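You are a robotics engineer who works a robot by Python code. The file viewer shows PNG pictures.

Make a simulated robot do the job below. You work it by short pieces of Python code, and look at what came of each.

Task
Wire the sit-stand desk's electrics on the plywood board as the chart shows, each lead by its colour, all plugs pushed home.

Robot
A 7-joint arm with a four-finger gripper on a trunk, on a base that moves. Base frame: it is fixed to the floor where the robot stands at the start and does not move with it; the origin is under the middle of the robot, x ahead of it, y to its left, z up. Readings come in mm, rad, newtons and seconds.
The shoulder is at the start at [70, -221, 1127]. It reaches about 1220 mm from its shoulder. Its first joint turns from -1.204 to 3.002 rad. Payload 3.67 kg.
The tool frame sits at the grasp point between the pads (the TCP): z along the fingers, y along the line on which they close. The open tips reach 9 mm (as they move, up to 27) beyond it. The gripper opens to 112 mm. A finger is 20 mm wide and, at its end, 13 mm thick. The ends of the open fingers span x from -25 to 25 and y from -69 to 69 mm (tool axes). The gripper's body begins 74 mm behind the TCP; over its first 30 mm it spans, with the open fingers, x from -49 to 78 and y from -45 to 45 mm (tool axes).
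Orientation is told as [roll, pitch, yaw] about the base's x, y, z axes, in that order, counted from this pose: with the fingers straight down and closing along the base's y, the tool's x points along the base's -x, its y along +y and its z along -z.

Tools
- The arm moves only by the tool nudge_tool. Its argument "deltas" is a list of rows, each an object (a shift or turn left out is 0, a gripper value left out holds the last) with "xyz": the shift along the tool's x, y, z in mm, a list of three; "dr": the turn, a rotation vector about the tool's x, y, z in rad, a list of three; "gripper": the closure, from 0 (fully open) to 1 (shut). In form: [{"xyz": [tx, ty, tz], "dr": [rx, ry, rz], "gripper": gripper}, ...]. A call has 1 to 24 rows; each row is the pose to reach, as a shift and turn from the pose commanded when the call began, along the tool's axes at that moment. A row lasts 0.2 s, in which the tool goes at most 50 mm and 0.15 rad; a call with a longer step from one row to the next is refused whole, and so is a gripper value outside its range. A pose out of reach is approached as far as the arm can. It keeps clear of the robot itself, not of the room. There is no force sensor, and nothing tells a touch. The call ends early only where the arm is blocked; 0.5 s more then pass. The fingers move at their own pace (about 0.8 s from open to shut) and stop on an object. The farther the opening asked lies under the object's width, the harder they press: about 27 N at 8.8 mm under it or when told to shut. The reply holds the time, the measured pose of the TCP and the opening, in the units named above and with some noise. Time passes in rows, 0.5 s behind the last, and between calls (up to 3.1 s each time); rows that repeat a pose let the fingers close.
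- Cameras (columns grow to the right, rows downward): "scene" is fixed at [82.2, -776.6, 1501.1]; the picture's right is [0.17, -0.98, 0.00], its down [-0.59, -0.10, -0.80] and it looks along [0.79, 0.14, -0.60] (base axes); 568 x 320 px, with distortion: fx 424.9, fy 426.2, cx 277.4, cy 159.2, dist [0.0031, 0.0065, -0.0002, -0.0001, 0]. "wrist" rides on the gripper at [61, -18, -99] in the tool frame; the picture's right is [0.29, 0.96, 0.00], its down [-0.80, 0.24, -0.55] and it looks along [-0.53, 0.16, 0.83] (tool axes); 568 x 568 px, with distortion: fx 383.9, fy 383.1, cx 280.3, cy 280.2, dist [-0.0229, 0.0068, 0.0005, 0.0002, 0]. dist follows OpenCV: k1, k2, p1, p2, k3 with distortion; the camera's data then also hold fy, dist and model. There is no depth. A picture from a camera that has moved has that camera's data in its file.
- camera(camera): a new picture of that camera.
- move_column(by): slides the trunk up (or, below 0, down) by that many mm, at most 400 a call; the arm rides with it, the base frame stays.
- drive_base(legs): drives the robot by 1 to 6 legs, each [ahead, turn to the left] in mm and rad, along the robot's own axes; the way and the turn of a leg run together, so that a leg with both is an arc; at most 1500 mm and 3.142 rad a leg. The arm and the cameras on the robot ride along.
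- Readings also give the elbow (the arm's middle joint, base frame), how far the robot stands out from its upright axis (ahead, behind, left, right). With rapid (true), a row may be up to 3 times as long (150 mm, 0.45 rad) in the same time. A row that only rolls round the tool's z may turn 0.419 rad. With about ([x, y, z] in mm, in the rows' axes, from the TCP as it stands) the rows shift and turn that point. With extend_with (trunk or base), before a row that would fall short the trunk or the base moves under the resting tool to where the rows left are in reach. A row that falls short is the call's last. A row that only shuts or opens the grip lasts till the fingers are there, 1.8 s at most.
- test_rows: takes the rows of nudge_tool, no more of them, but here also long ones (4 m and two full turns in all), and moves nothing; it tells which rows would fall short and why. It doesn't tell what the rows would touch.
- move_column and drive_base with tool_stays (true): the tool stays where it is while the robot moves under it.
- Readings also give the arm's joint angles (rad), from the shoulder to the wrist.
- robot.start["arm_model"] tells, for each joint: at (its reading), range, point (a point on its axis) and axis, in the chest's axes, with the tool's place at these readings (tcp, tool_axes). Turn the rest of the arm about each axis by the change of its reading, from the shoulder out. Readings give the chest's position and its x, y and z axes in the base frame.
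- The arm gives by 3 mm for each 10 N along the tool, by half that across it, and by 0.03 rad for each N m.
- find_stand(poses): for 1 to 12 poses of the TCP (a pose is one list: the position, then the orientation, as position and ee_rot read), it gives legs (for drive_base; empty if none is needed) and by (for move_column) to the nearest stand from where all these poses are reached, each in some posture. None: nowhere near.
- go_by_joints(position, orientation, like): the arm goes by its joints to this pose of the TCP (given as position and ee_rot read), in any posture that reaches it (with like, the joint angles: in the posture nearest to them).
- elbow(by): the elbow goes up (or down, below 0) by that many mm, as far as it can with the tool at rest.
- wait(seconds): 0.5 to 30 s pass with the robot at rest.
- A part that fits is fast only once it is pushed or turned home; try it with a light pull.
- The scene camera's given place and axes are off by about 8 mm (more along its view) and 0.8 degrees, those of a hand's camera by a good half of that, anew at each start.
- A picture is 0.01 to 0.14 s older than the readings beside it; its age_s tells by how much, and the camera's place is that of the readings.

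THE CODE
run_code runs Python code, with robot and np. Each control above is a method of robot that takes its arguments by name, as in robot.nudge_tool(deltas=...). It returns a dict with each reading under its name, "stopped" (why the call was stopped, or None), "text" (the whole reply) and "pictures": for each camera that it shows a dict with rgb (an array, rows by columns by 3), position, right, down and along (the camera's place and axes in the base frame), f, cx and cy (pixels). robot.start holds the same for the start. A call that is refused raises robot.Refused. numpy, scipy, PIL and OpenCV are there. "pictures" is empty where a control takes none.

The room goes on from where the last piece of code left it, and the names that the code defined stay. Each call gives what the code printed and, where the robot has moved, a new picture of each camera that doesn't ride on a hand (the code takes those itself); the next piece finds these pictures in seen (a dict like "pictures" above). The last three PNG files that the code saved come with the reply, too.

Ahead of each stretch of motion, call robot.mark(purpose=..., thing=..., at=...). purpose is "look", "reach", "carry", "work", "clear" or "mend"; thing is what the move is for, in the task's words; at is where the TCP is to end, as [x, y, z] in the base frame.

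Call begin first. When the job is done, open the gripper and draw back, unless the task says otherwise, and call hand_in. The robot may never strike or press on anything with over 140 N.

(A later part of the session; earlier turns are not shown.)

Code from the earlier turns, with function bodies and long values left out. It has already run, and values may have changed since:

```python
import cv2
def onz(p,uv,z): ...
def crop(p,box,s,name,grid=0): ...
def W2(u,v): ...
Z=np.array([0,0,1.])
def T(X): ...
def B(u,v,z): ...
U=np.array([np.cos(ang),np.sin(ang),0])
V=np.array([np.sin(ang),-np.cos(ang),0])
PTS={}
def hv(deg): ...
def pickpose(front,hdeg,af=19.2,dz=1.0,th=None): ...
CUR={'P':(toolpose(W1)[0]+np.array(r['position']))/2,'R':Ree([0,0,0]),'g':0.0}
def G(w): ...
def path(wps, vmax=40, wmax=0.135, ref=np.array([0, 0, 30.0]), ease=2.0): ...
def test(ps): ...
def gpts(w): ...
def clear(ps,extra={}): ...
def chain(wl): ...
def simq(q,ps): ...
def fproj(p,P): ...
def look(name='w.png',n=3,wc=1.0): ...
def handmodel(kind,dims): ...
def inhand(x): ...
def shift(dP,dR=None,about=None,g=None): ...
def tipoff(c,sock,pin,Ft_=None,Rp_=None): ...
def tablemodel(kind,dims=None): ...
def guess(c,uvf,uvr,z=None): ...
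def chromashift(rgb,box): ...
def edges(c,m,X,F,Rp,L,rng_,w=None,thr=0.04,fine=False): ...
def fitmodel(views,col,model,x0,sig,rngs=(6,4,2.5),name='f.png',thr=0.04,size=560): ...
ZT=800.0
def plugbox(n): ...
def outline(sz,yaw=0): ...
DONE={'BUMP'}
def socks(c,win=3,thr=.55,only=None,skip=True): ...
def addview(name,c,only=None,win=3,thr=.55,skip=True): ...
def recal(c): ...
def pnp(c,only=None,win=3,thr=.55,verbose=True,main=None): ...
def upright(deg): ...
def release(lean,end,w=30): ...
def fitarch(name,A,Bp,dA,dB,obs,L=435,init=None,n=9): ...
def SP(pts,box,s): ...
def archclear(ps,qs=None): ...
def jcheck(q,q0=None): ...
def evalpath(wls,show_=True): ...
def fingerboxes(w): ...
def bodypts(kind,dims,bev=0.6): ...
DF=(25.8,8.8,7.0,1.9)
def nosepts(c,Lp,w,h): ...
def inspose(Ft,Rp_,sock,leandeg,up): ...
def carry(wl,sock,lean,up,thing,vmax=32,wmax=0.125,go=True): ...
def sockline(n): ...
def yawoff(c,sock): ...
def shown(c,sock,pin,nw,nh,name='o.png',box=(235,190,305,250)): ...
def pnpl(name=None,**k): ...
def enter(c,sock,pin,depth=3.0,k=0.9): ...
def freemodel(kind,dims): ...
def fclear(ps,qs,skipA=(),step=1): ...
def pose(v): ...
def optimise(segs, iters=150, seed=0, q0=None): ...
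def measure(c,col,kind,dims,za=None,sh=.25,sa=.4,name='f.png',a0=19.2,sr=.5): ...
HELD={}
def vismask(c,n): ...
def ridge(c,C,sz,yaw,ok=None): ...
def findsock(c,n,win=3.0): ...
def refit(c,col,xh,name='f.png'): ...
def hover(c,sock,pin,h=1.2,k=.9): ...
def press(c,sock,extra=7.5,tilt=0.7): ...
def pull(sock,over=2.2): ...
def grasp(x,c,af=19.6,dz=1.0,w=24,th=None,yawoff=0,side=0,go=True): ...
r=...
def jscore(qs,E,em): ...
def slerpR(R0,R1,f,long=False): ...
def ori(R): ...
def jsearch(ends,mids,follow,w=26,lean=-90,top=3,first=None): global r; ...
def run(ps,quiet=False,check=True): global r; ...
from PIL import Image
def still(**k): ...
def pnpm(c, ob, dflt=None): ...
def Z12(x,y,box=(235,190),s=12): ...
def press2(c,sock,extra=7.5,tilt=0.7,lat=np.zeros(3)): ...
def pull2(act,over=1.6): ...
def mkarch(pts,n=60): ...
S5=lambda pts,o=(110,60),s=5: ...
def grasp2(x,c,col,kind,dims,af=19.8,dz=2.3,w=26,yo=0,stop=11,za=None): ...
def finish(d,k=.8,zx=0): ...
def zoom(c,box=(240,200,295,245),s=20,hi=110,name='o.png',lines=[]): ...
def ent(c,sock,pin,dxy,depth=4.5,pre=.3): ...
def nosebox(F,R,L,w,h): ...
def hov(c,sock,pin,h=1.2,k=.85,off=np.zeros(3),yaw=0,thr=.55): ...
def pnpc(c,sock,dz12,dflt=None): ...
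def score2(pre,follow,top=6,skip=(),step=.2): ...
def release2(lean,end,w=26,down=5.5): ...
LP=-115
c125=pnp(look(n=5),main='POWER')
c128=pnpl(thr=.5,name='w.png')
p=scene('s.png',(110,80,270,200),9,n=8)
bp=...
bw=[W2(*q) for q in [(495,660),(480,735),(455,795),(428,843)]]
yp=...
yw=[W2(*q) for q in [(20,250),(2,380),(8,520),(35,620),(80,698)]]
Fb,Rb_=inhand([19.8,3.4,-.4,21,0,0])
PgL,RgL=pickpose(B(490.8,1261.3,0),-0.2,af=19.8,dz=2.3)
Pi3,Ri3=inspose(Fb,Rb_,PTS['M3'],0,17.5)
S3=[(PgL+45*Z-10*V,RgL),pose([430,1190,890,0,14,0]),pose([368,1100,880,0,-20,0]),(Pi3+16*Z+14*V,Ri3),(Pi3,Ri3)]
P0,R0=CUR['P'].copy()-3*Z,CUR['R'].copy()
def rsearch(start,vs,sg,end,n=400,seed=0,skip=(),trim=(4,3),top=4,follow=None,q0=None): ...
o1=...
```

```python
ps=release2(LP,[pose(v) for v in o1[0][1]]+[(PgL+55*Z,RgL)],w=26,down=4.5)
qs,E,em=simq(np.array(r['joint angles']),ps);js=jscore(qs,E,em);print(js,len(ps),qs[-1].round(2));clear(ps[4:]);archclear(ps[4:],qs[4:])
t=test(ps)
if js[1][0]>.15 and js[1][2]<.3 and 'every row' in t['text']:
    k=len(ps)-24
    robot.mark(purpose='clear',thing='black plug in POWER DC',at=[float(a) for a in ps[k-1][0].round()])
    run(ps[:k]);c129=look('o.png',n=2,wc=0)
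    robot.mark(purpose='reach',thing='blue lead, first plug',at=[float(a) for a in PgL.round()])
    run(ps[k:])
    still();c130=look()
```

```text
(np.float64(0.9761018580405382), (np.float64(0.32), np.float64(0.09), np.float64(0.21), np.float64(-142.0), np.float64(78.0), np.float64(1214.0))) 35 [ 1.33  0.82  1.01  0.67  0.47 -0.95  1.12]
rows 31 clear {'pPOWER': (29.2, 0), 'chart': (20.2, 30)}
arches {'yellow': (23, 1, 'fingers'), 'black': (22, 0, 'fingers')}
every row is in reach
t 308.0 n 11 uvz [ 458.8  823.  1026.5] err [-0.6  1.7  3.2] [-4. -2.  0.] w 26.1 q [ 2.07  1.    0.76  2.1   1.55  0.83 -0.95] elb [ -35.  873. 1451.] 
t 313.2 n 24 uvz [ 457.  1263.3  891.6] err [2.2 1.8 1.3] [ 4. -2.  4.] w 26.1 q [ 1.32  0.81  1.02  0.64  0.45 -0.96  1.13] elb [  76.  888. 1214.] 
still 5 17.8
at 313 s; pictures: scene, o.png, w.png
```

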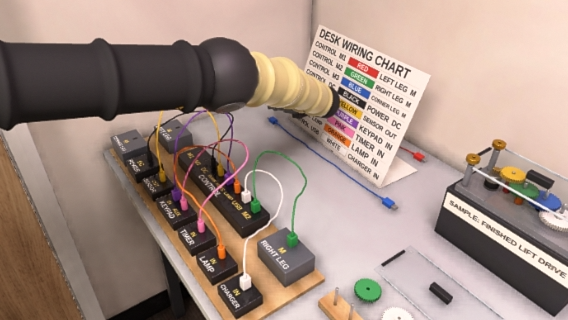

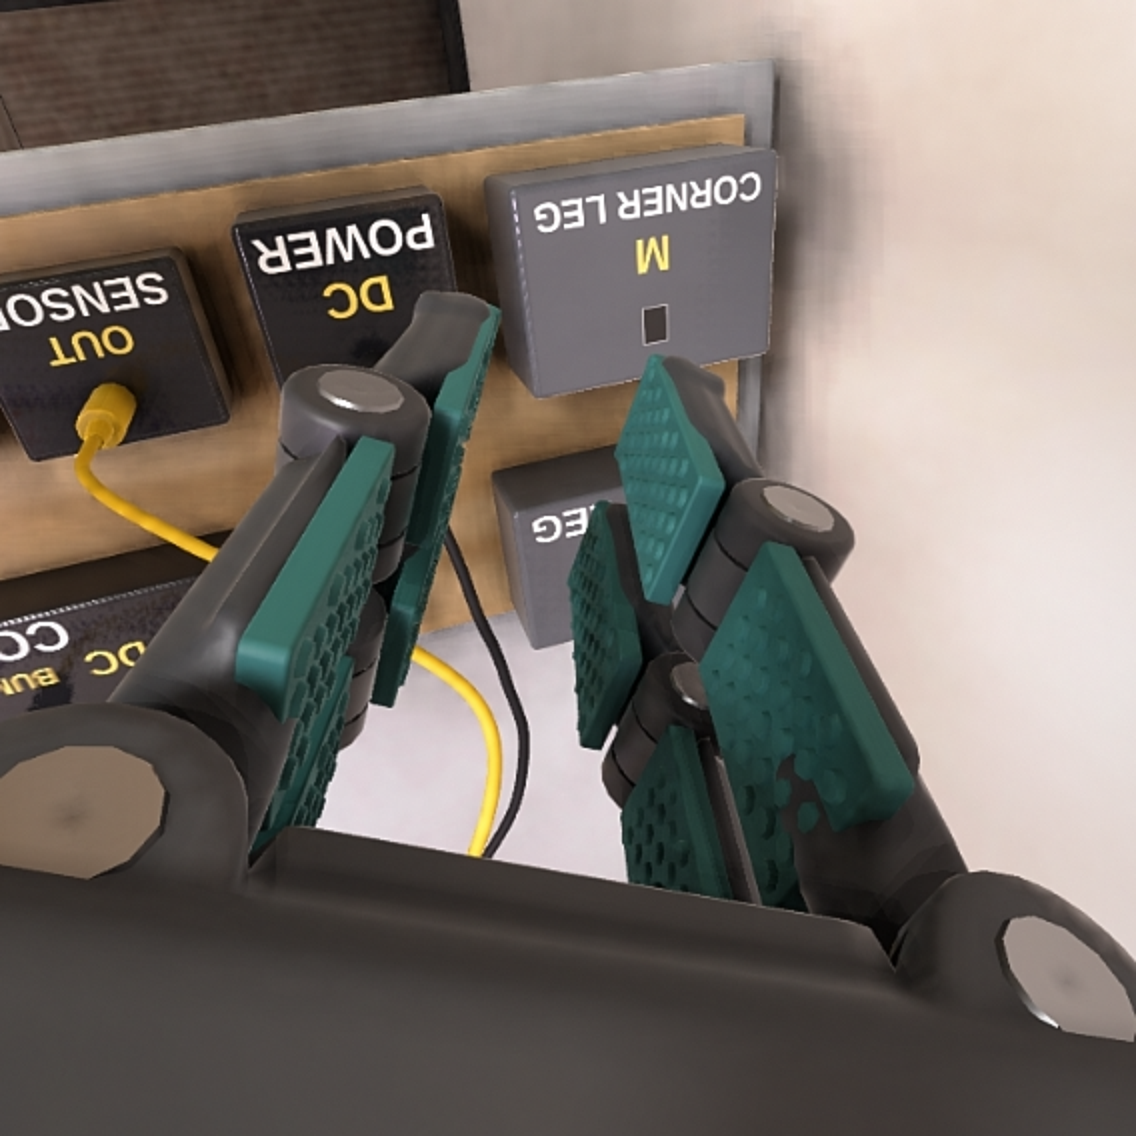

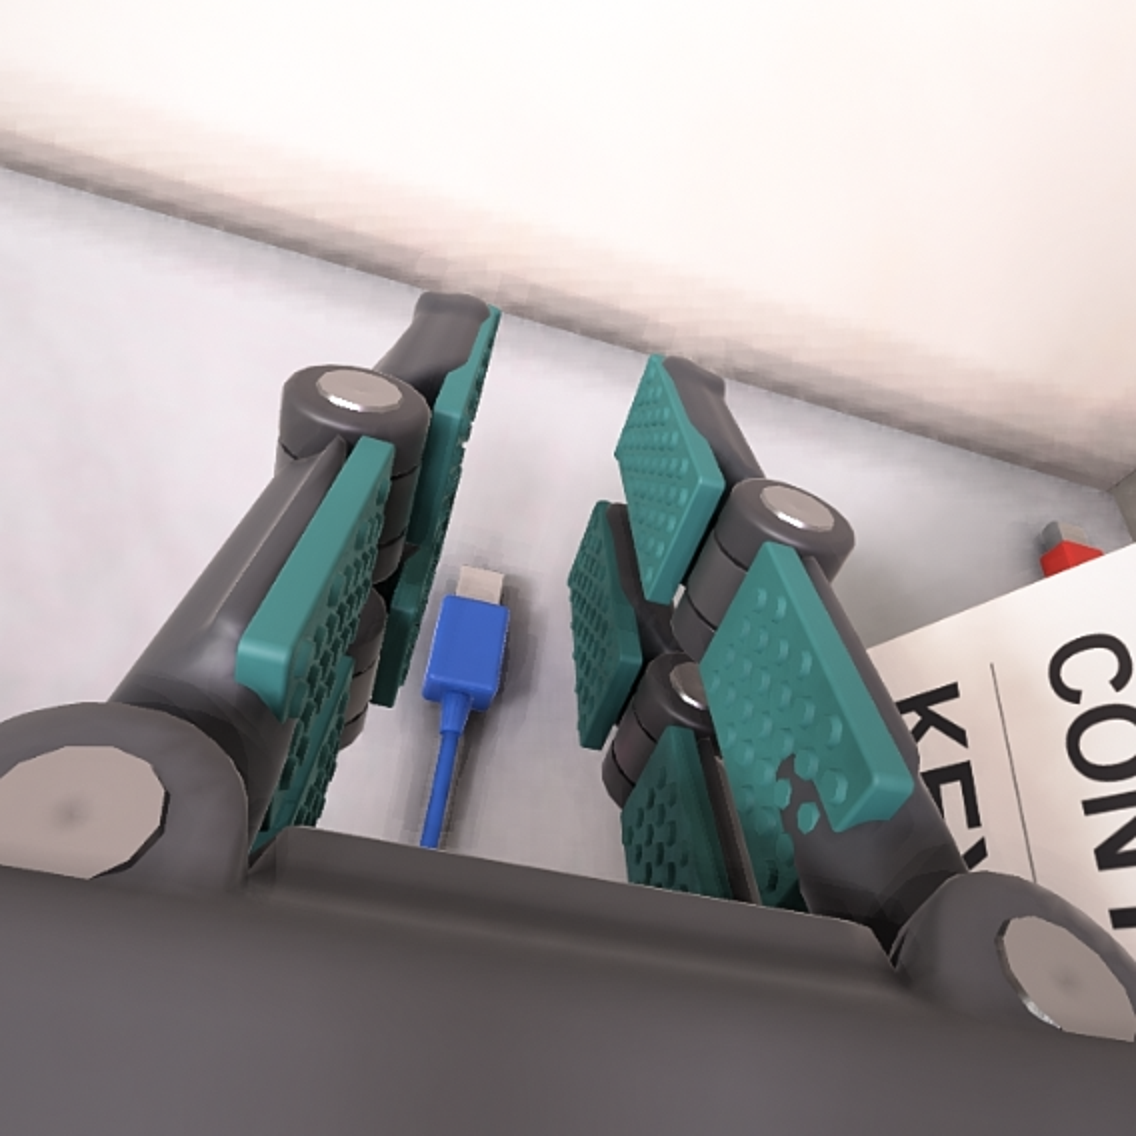

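```python
print('CORNER',T(onz(c129,W2(655,325),857)).round(1),T(PTS['CORNER']).round(1),[T(onz(c129,W2(*q),857)).round() for q in [(512,182),(775,153),(768,350),(538,392)]], 'SENSOR',T(onz(c129,W2(113,400),838)).round(1))
def chartd(X):
    X=np.atleast_2d(X);vb=1295.5+(X[:,0]-48)*20/420.;tt=np.clip(((X[:,1]-vb)*110+(X[:,2]-ZT)*278)/(110**2+278**2),0,1)
    return np.sqrt((X[:,1]-vb-110*tt)**2+(X[:,2]-ZT-278*tt)**2+np.maximum(0,np.maximum(44-X[:,0],X[:,0]-470))**2)
print('chart',chartd(T(PgL+gpts(26)@RgL.T)).min())
c130=look(None,n=5)
g=guess(c130,(475,615),(457,698));print(np.round(g,1))
x=fitmodel([(c130,None)],'blue',tablemodel('f',DF),[g[0],g[1],807,g[3]],[6,6,.05,8],rngs=(7,4,2.5),name='s.png')
if abs(x[0]-g[0])<4 and abs(x[1]-g[1])<3 and abs(x[3]-g[3])<5 and x[3]>-2.5:
    c131,x2,d=grasp2(x,c130,'blue','f',DF,af=20.0)
```

```text
CORNER [548.7 848.4 857. ] [551.6 846.7 854.2] [array([501., 793., 857.]), array([596., 796., 857.]), array([597., 867., 857.]), array([501., 865., 857.])] SENSOR [354.6 843.7 838. ]
chart 11.694590773412072
[ 490.6 1261.7  806.5    0.8]
fit [ 491.65 1261.34  807.     -0.47] n [102] med px 0.17
rows 5 clear {'table': (13.3, 4), 'chart': (3.9, 4)}
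t 314.6 n 5 uvz [ 456.  1263.6  849.9] err [1.6 2.5 3.6] [4. 1. 5.] w 26.1 q [ 1.22  0.73  1.03  0.48  0.49 -1.04  1.12] elb [ 105.  876. 1170.] 
still 1 3.6
fit [ 489.9  1262.22  806.98    0.41] n [100] med px 0.33
left to go [ -1.57  -0.17 -12.69]
at 315 s; pictures: scene, s.png, f.png
```

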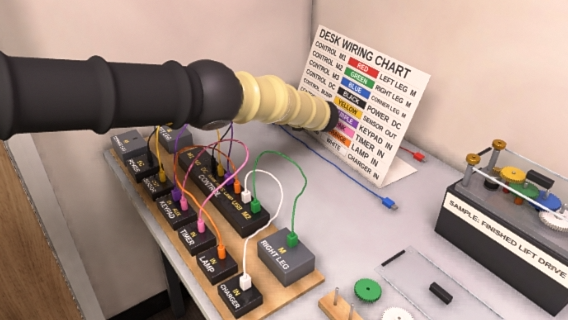

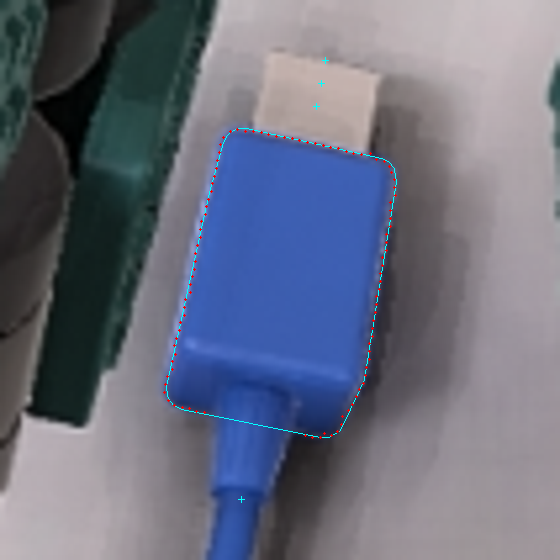

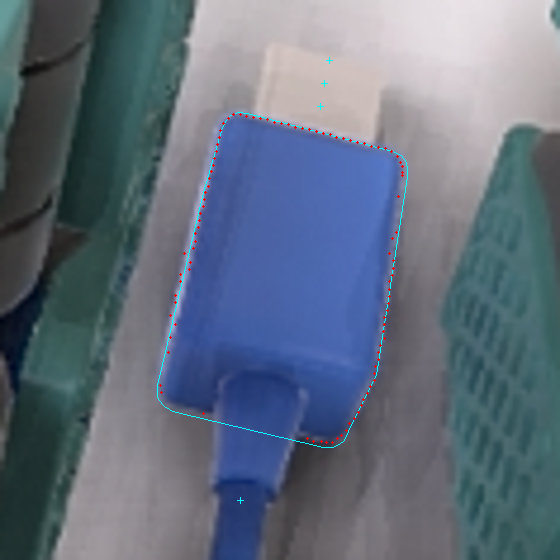

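```python
PTS['CORNER']=B(549.0,848.6,857.0)
finish(d,k=.6,zx=-.5)
still();c132=look(n=5); HELD.update(kind='f',dims=DF,nose=(11,5.9,3.9)); xh=measure(c132,'blue','f',DF); Ft,Rp=inhand(xh)
bw2=[W2(*q) for q in [(450,540),(475,610),(505,680),(523,740),(515,805),(490,850)]]
fitarch('black',PTS['DC']+35*Z,PTS['POWER']+35*Z,Z,Z,[(p,bp),(c129,bw2)],init=[B(325,1000,940),B(360,1060,970),B(430,1030,980),B(460,950,965),B(455,880,940)])
yw2=[W2(*q) for q in [(85,470),(130,515),(205,555),(420,657),(470,690),(493,745),(490,810),(478,850)]]
fitarch('yellow',PTS['BUMP']+35*Z,PTS['SENSOR']+35*Z,Z,Z,[(p,yp),(c125,yw),(c129,yw2)],init=[B(290,975,960),B(335,970,1010),B(390,935,1020),B(395,880,985),B(365,852,930)])
wl=[shift(45*Z-12*V)[:2],pose([430,1190,890,0,14,0]),pose([372,1110,878,0,-20,0]),pose([364,1030,872,0,-21,0])]
ps=carry(wl,'M3',0,17.5,'blue plug',go=False)
```

```text
t 315.9 n 4 uvz [ 455.8 1261.7  836.8] err [2.3 0.7 2.7] [-2. -6.  6.] w 18.0 q [ 1.2   0.71  1.04  0.43  0.5  -1.06  1.12] elb [ 116.  869. 1158.] 
still 5 5.6
prior h,a 4.21 21.32
fit [19.85  3.97 -0.57 21.14  0.08  0.02] n [77] med px 0.27
black [[319.0, 969.0, 882.0], [314.0, 984.0, 916.0], [315.0, 1015.0, 938.0], [339.0, 1043.0, 949.0], [374.0, 1054.0, 949.0], [410.0, 1042.0, 941.0], [439.0, 1016.0, 937.0], [457.0, 981.0, 937.0], [461.0, 943.0, 937.0], [456.0, 905.0, 931.0], [449.0, 869.0, 915.0], [444.0, 849.0, 886.0]] cost 56.6
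yellow [[279.0, 968.0, 882.0], [286.0, 974.0, 920.0], [306.0, 984.0, 952.0], [336.0, 989.0, 976.0], [372.0, 985.0, 991.0], [409.0, 971.0, 994.0], [437.0, 946.0, 987.0], [448.0, 914.0, 972.0], [432.0, 887.0, 957.0], [398.0, 867.0, 939.0], [368.0, 853.0, 913.0], [354.0, 845.0, 878.0]] cost 81.2
rows 20 clear {'ctl': (19.7, 19), 'pDC': (29.3, 19), 'chart': (34.5, 0)}
arches {'yellow': (-24, 21, 'body'), 'purple': (34, 21, 'block'), 'pink': (39, 0, 'forearm'), 'green': (27, 0, 'forearm'), 'black': (-20, 17, 'fingers')}
margins [0.91 0.45 1.53 0.47 2.37 0.99 0.61] j6min 0.66 dq 0.14 err 0.000 elbow u 47.0 382.0 end [ 2.03  0.05 -0.21  1.61 -0.22 -0.66  2.39]
at 316 s; pictures: scene, w.png, f.png
```

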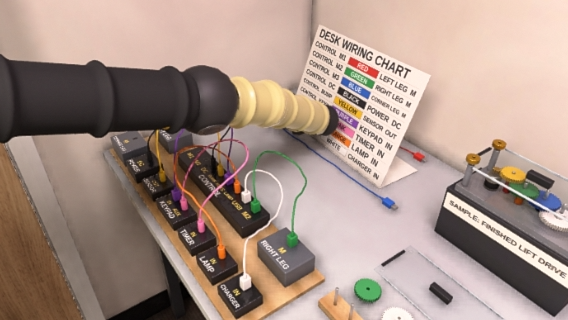

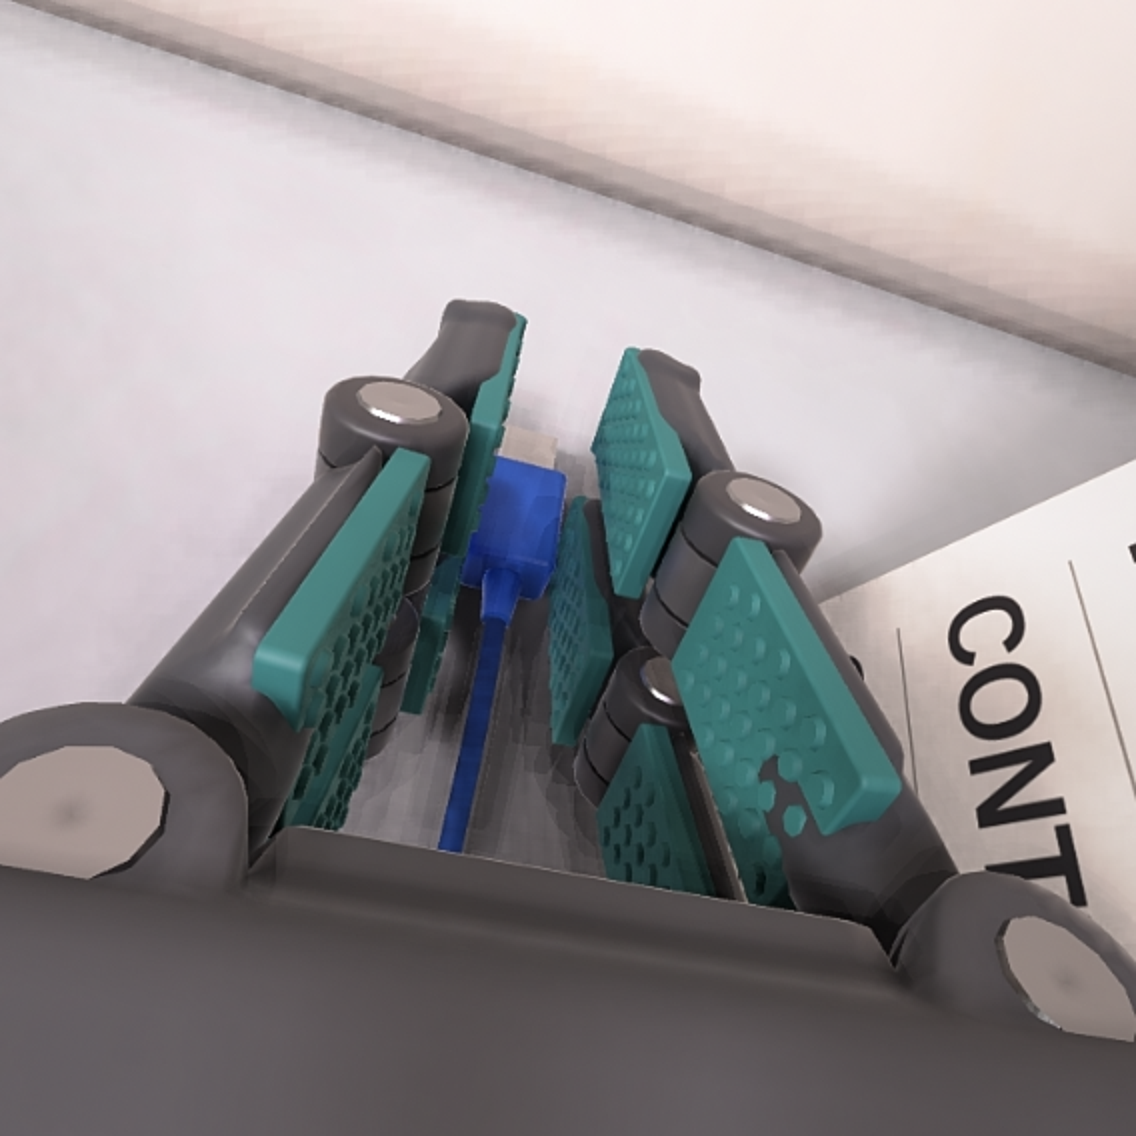

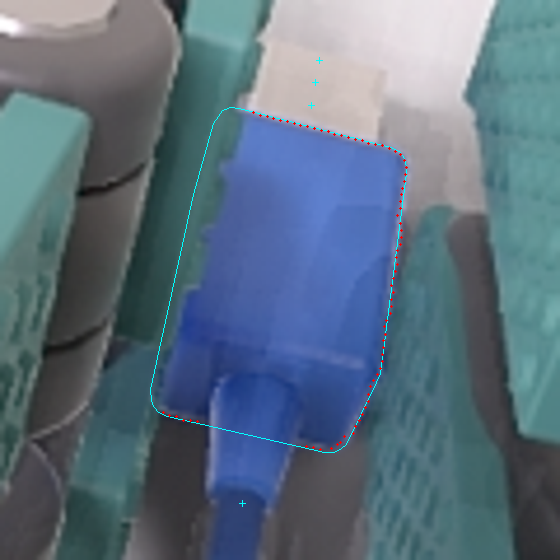

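```python
Pi,Ri=inspose(Ft,Rp,PTS['M3'],0,17.5)
w_=[shift(45*Z-12*V)[:2],pose([430,1190,885,0,14,0]),pose([372,1110,880,0,-20,0]),(Pi+12*Z+35*V+2*U,Ri),(Pi,Ri)]
ps,qs=evalpath([w_]);ps=path(w_,vmax=30,wmax=.125);print(len(ps))
robot.mark(purpose='carry',thing='blue lead, first plug to CONTROL M3',at=[float(a) for a in (Pi-17.5*Z).round()])
run(ps+[ps[-1]])
still();c133=pnp(look(n=5),main='M3')
xh2=fitmodel([(c133,c133['w'])],'blue',handmodel('f',DF),xh,[.4,.2,.6,.4,1.5,.5],rngs=(4,2.5),name='f.png',thr=.02)
tipoff(c133,'M3',12);tipoff(c133,'M3',12,*inhand(xh2));yawoff(c133,'M3')
shown(c133,'M3',11,5.9,3.9,box=(235,175,305,245))
```

```text
rows 19 clear {'table': (10.4, 0), 'ctl': (19.7, 18), 'pDC': (29.3, 18), 'chart': (4.9, 0)}
arches {'yellow': (-24, 18, 'body'), 'purple': (34, 18, 'block'), 'pink': (41, 0, 'forearm'), 'green': (28, 0, 'forearm'), 'black': (-23, 15, 'fingers')}
margins [0.94 0.46 1.53 0.48 2.37 0.99 0.61] j6min 0.65 dq 0.15 err 0.000 elbow u 47.0 383.0 zmin 1171.0 end [ 2.03  0.05 -0.21  1.61 -0.22 -0.66  2.39]
21
t 320.5 n 22 uvz [388.3 972.2 904.2] err [0.1 3.1 3.2] [ 1. -0.  5.] w 18.0 q [ 2.03  0.05 -0.21  1.61 -0.21 -0.66  2.37] elb [ 384.  743. 1527.] 
still 0 3.3
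pnp shift [-0.1   1.08  0.08] [-0.2 -0.   0.1] {'M3': [0.0, 0.0]}
fit [20.15  3.94 -0.85 21.04 -0.39  0.09] n [73] med px 0.22
tip [0.23 2.64 7.6 ] axis [ 0.    -0.001 -1.   ]
tip [0.18 2.26 7.3 ] axis [-0.001 -0.009 -1.   ]
yaw off -0.58
at 321 s; pictures: scene, w.png, f.png, o.png
```

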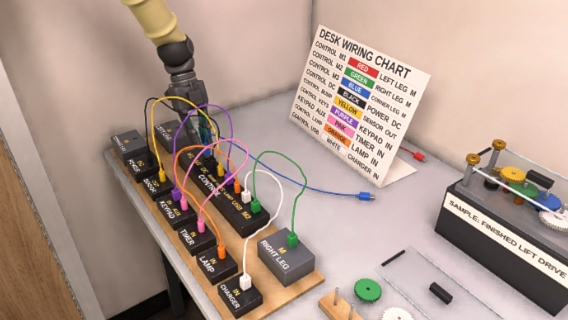

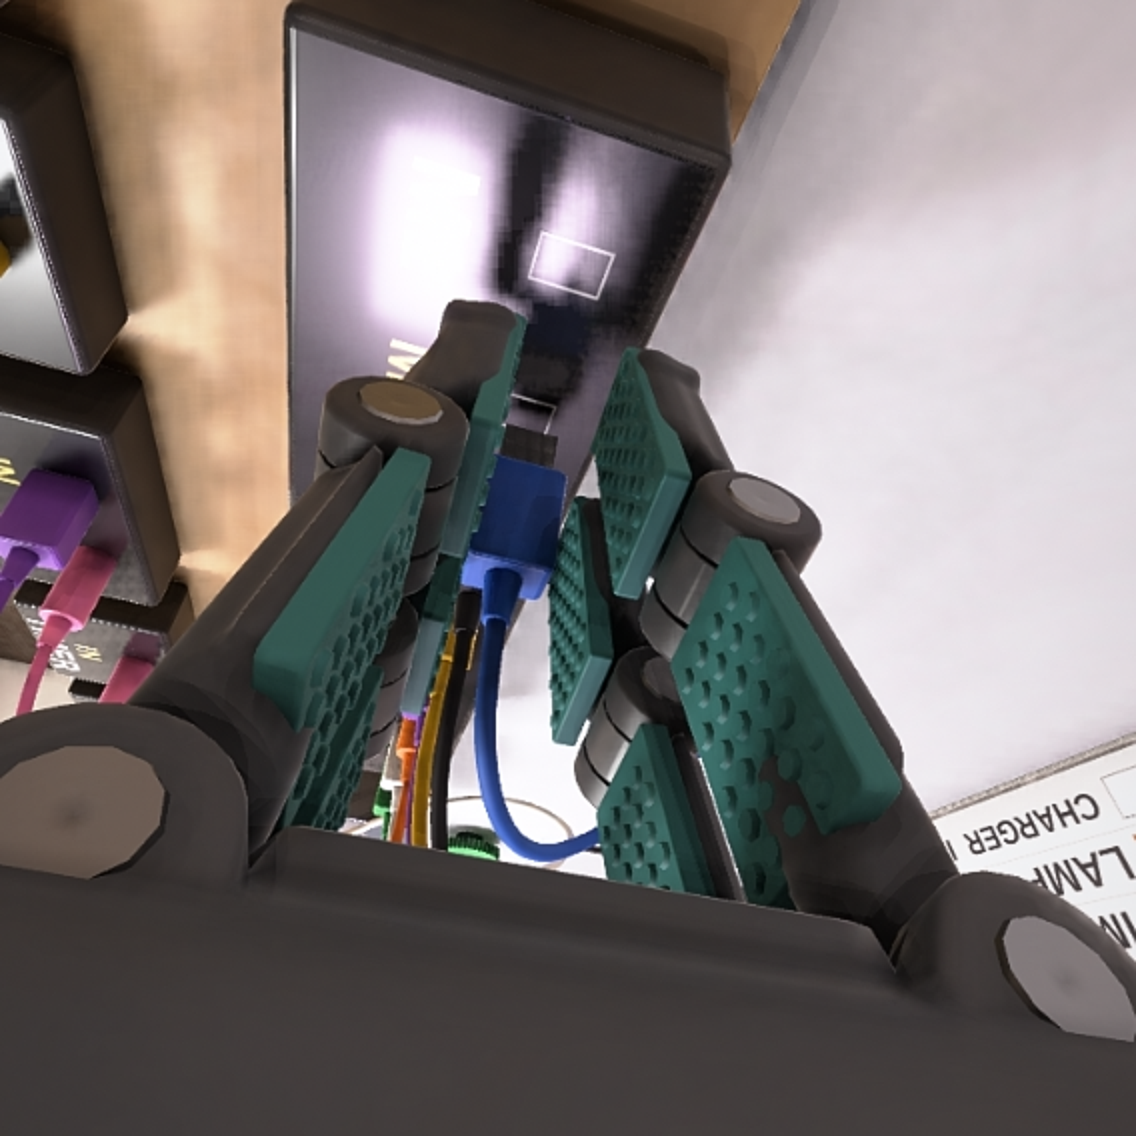

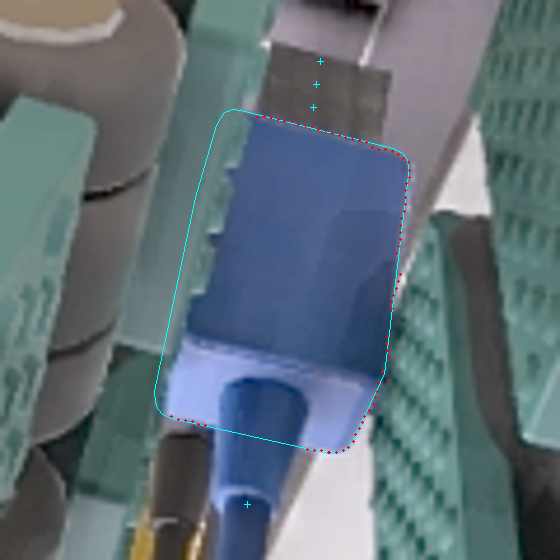

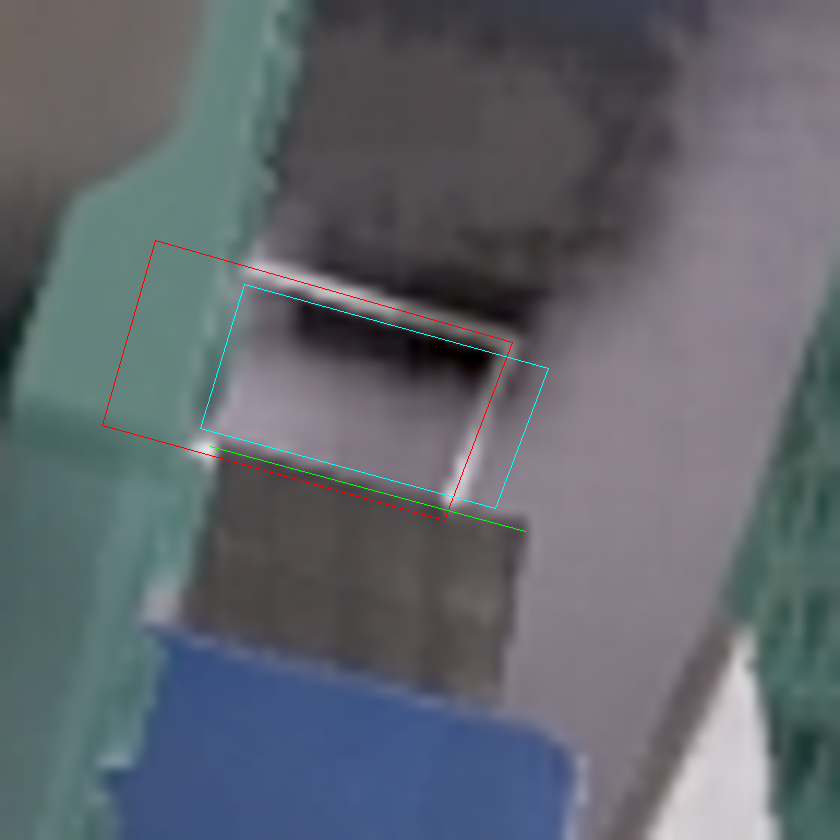

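```python
import inspect
print(T(Ft),HELD)
X,ax=tipoff(c133,'M3',12);yawoff(c133,'M3')
robot.mark(purpose='work',thing='blue plug into M3',at=(CUR['P']-19*Z).round().tolist())
c134,X=hov(c133,'M3',12,h=1.5,k=.85,yaw=.4*0-.0)
yawoff(c134,'M3')
shown(c134,'M3',11,5.9,3.9,box=(235,175,305,245))
crop(c134['raw'],(0,0,568,568),2,'w.png')
```

```text
[-10.482  -9.572  44.111] {'kind': 'f', 'dims': (25.8, 8.8, 7.0, 1.9), 'nose': (11, 5.9, 3.9)}
tip [0.23 2.64 7.6 ] axis [ 0.    -0.001 -1.   ]
yaw off -0.58
tip [0.23 2.64 7.6 ] axis [ 0.    -0.001 -1.   ]
t 321.2 n 2 uvz [389.1 968.6 897.1] err [1.1 1.7 2.2] [ 1. -0.  5.] w 18.0 q [ 2.02  0.05 -0.21  1.61 -0.21 -0.66  2.38] elb [ 385.  741. 1522.] 
still 5 16.1
pnp shift [-0.33  1.64  0.12] [-0.2 -0.   0.1] {'M3': [0.0, 0.0]}
tip [0.6  0.1  0.98] axis [ 0.    -0.001 -1.   ]
yaw off -0.6
at 321 s; pictures: scene, o.png, w.png
```

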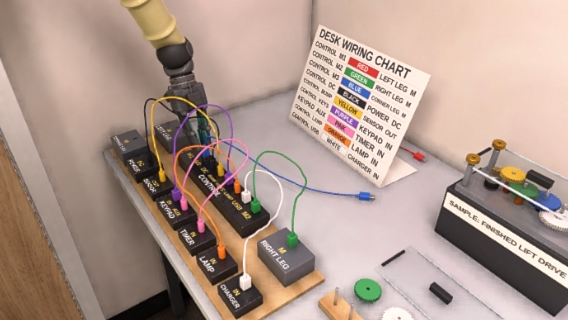

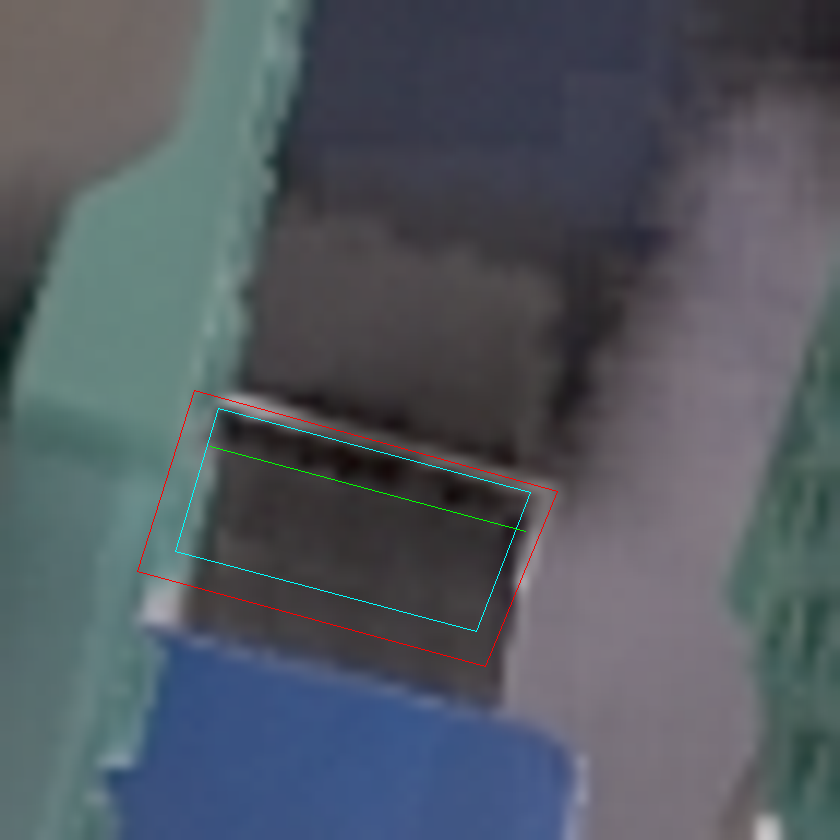

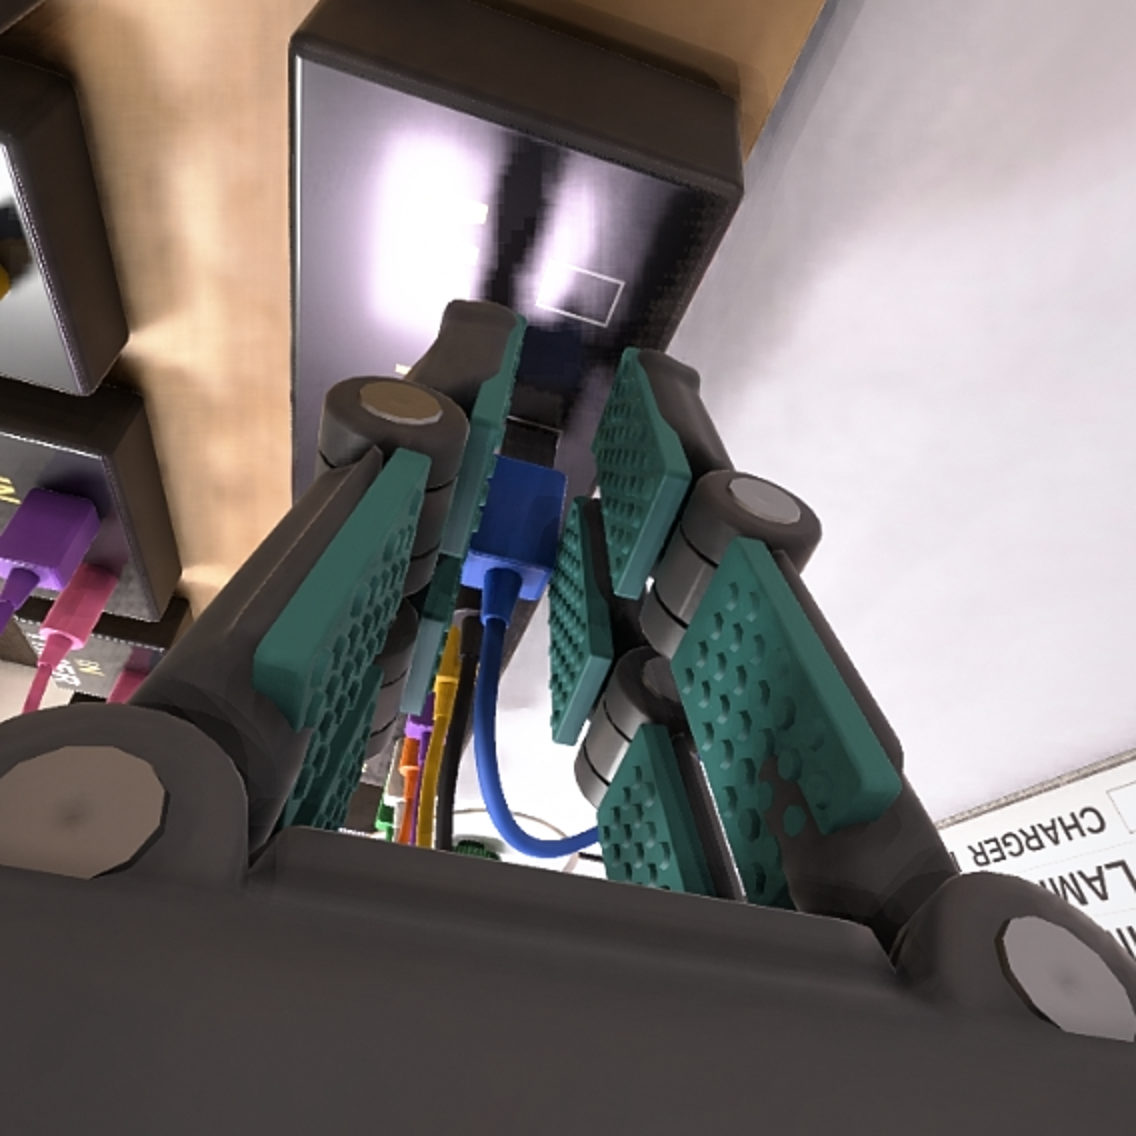

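```python
c=pnp(look(None,n=5),main='M3')
box=(235,120,325,240)
cc=c;a=np.array(Image.fromarray((255*(c['rgb']/255.)**.7).astype('uint8')).crop(box).resize(((box[2]-box[0])*9,(box[3]-box[1])*9),Image.BICUBIC));to=lambda X:((fproj(c,np.array(X))-np.array(box[:2])+.5)*9-.5).round().astype(np.int32)
b=a.copy()
for s in ('M1','M3'):cv2.polylines(a,[to(sockline(s))],False,(255,0,0),1)
Image.fromarray(np.hstack([a,b])).save('o.png')
tipoff(c,'M3',12)
```

```text
pnp shift [-0.34  1.63  0.12] [-0.2 -0.   0.1] {'M3': [0.0, 0.0]}
tip [0.59 0.1  0.99] axis [ 0.    -0.001 -1.   ]
at 321 s; pictures: o.png
```

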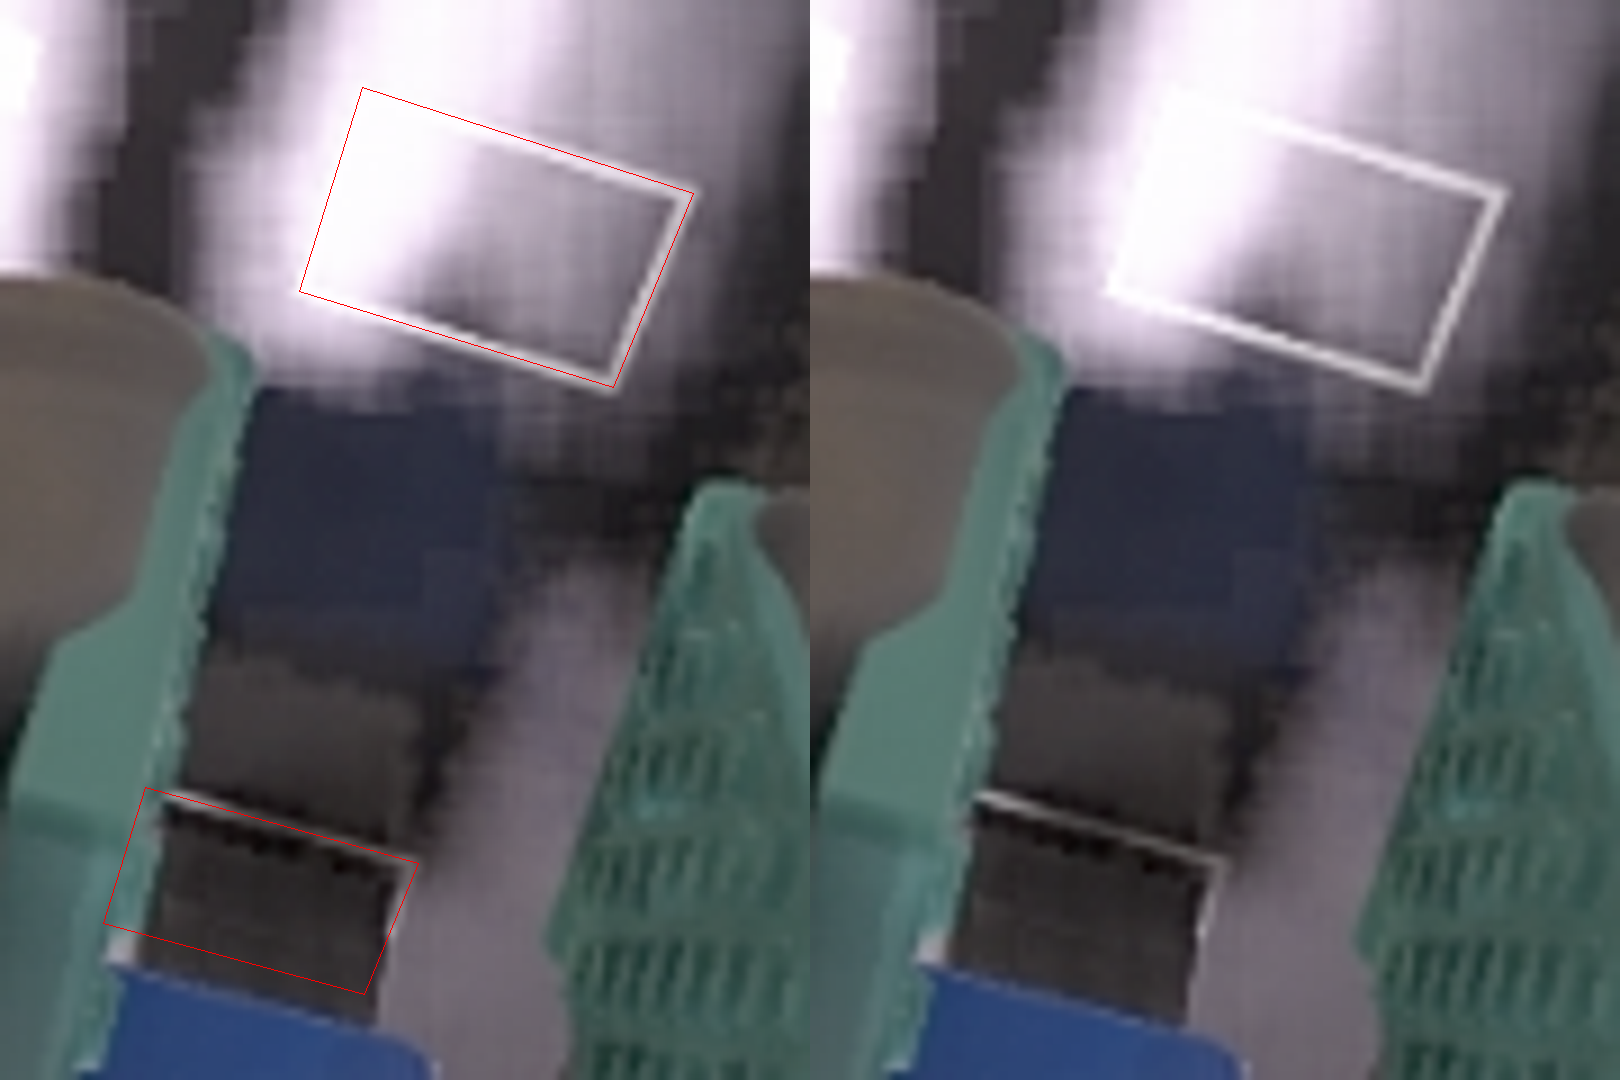

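```python
c134=c
X,ax=tipoff(c134,'M3',12)
c135,X2=ent(c134,'M3',12,-X*[1,1,0]*.85,depth=5)
shown(c135,'M3',11,5.9,3.9,box=(235,175,305,245))
```

```text
tip [0.59 0.1  0.99] axis [ 0.    -0.001 -1.   ]
tip [0.59 0.1  0.99] axis [ 0.    -0.001 -1.   ]
t 322.4 n 4 uvz [387.5 967.1 894.2] err [0.  0.3 5.3] [-0. -0.  6.] w 18.0 q [ 2.02  0.05 -0.21  1.6  -0.22 -0.65  2.39] elb [ 383.  746. 1517.] 
still 1 4.3
pnp shift [ 1.01  1.09 -0.36] [-0.1  0.2  0.1] {'M3': [0.1, -0.1]}
tip [ 1.53 -0.67 -1.33] axis [-0.001  0.    -1.   ]
at 322 s; pictures: scene, o.png
```

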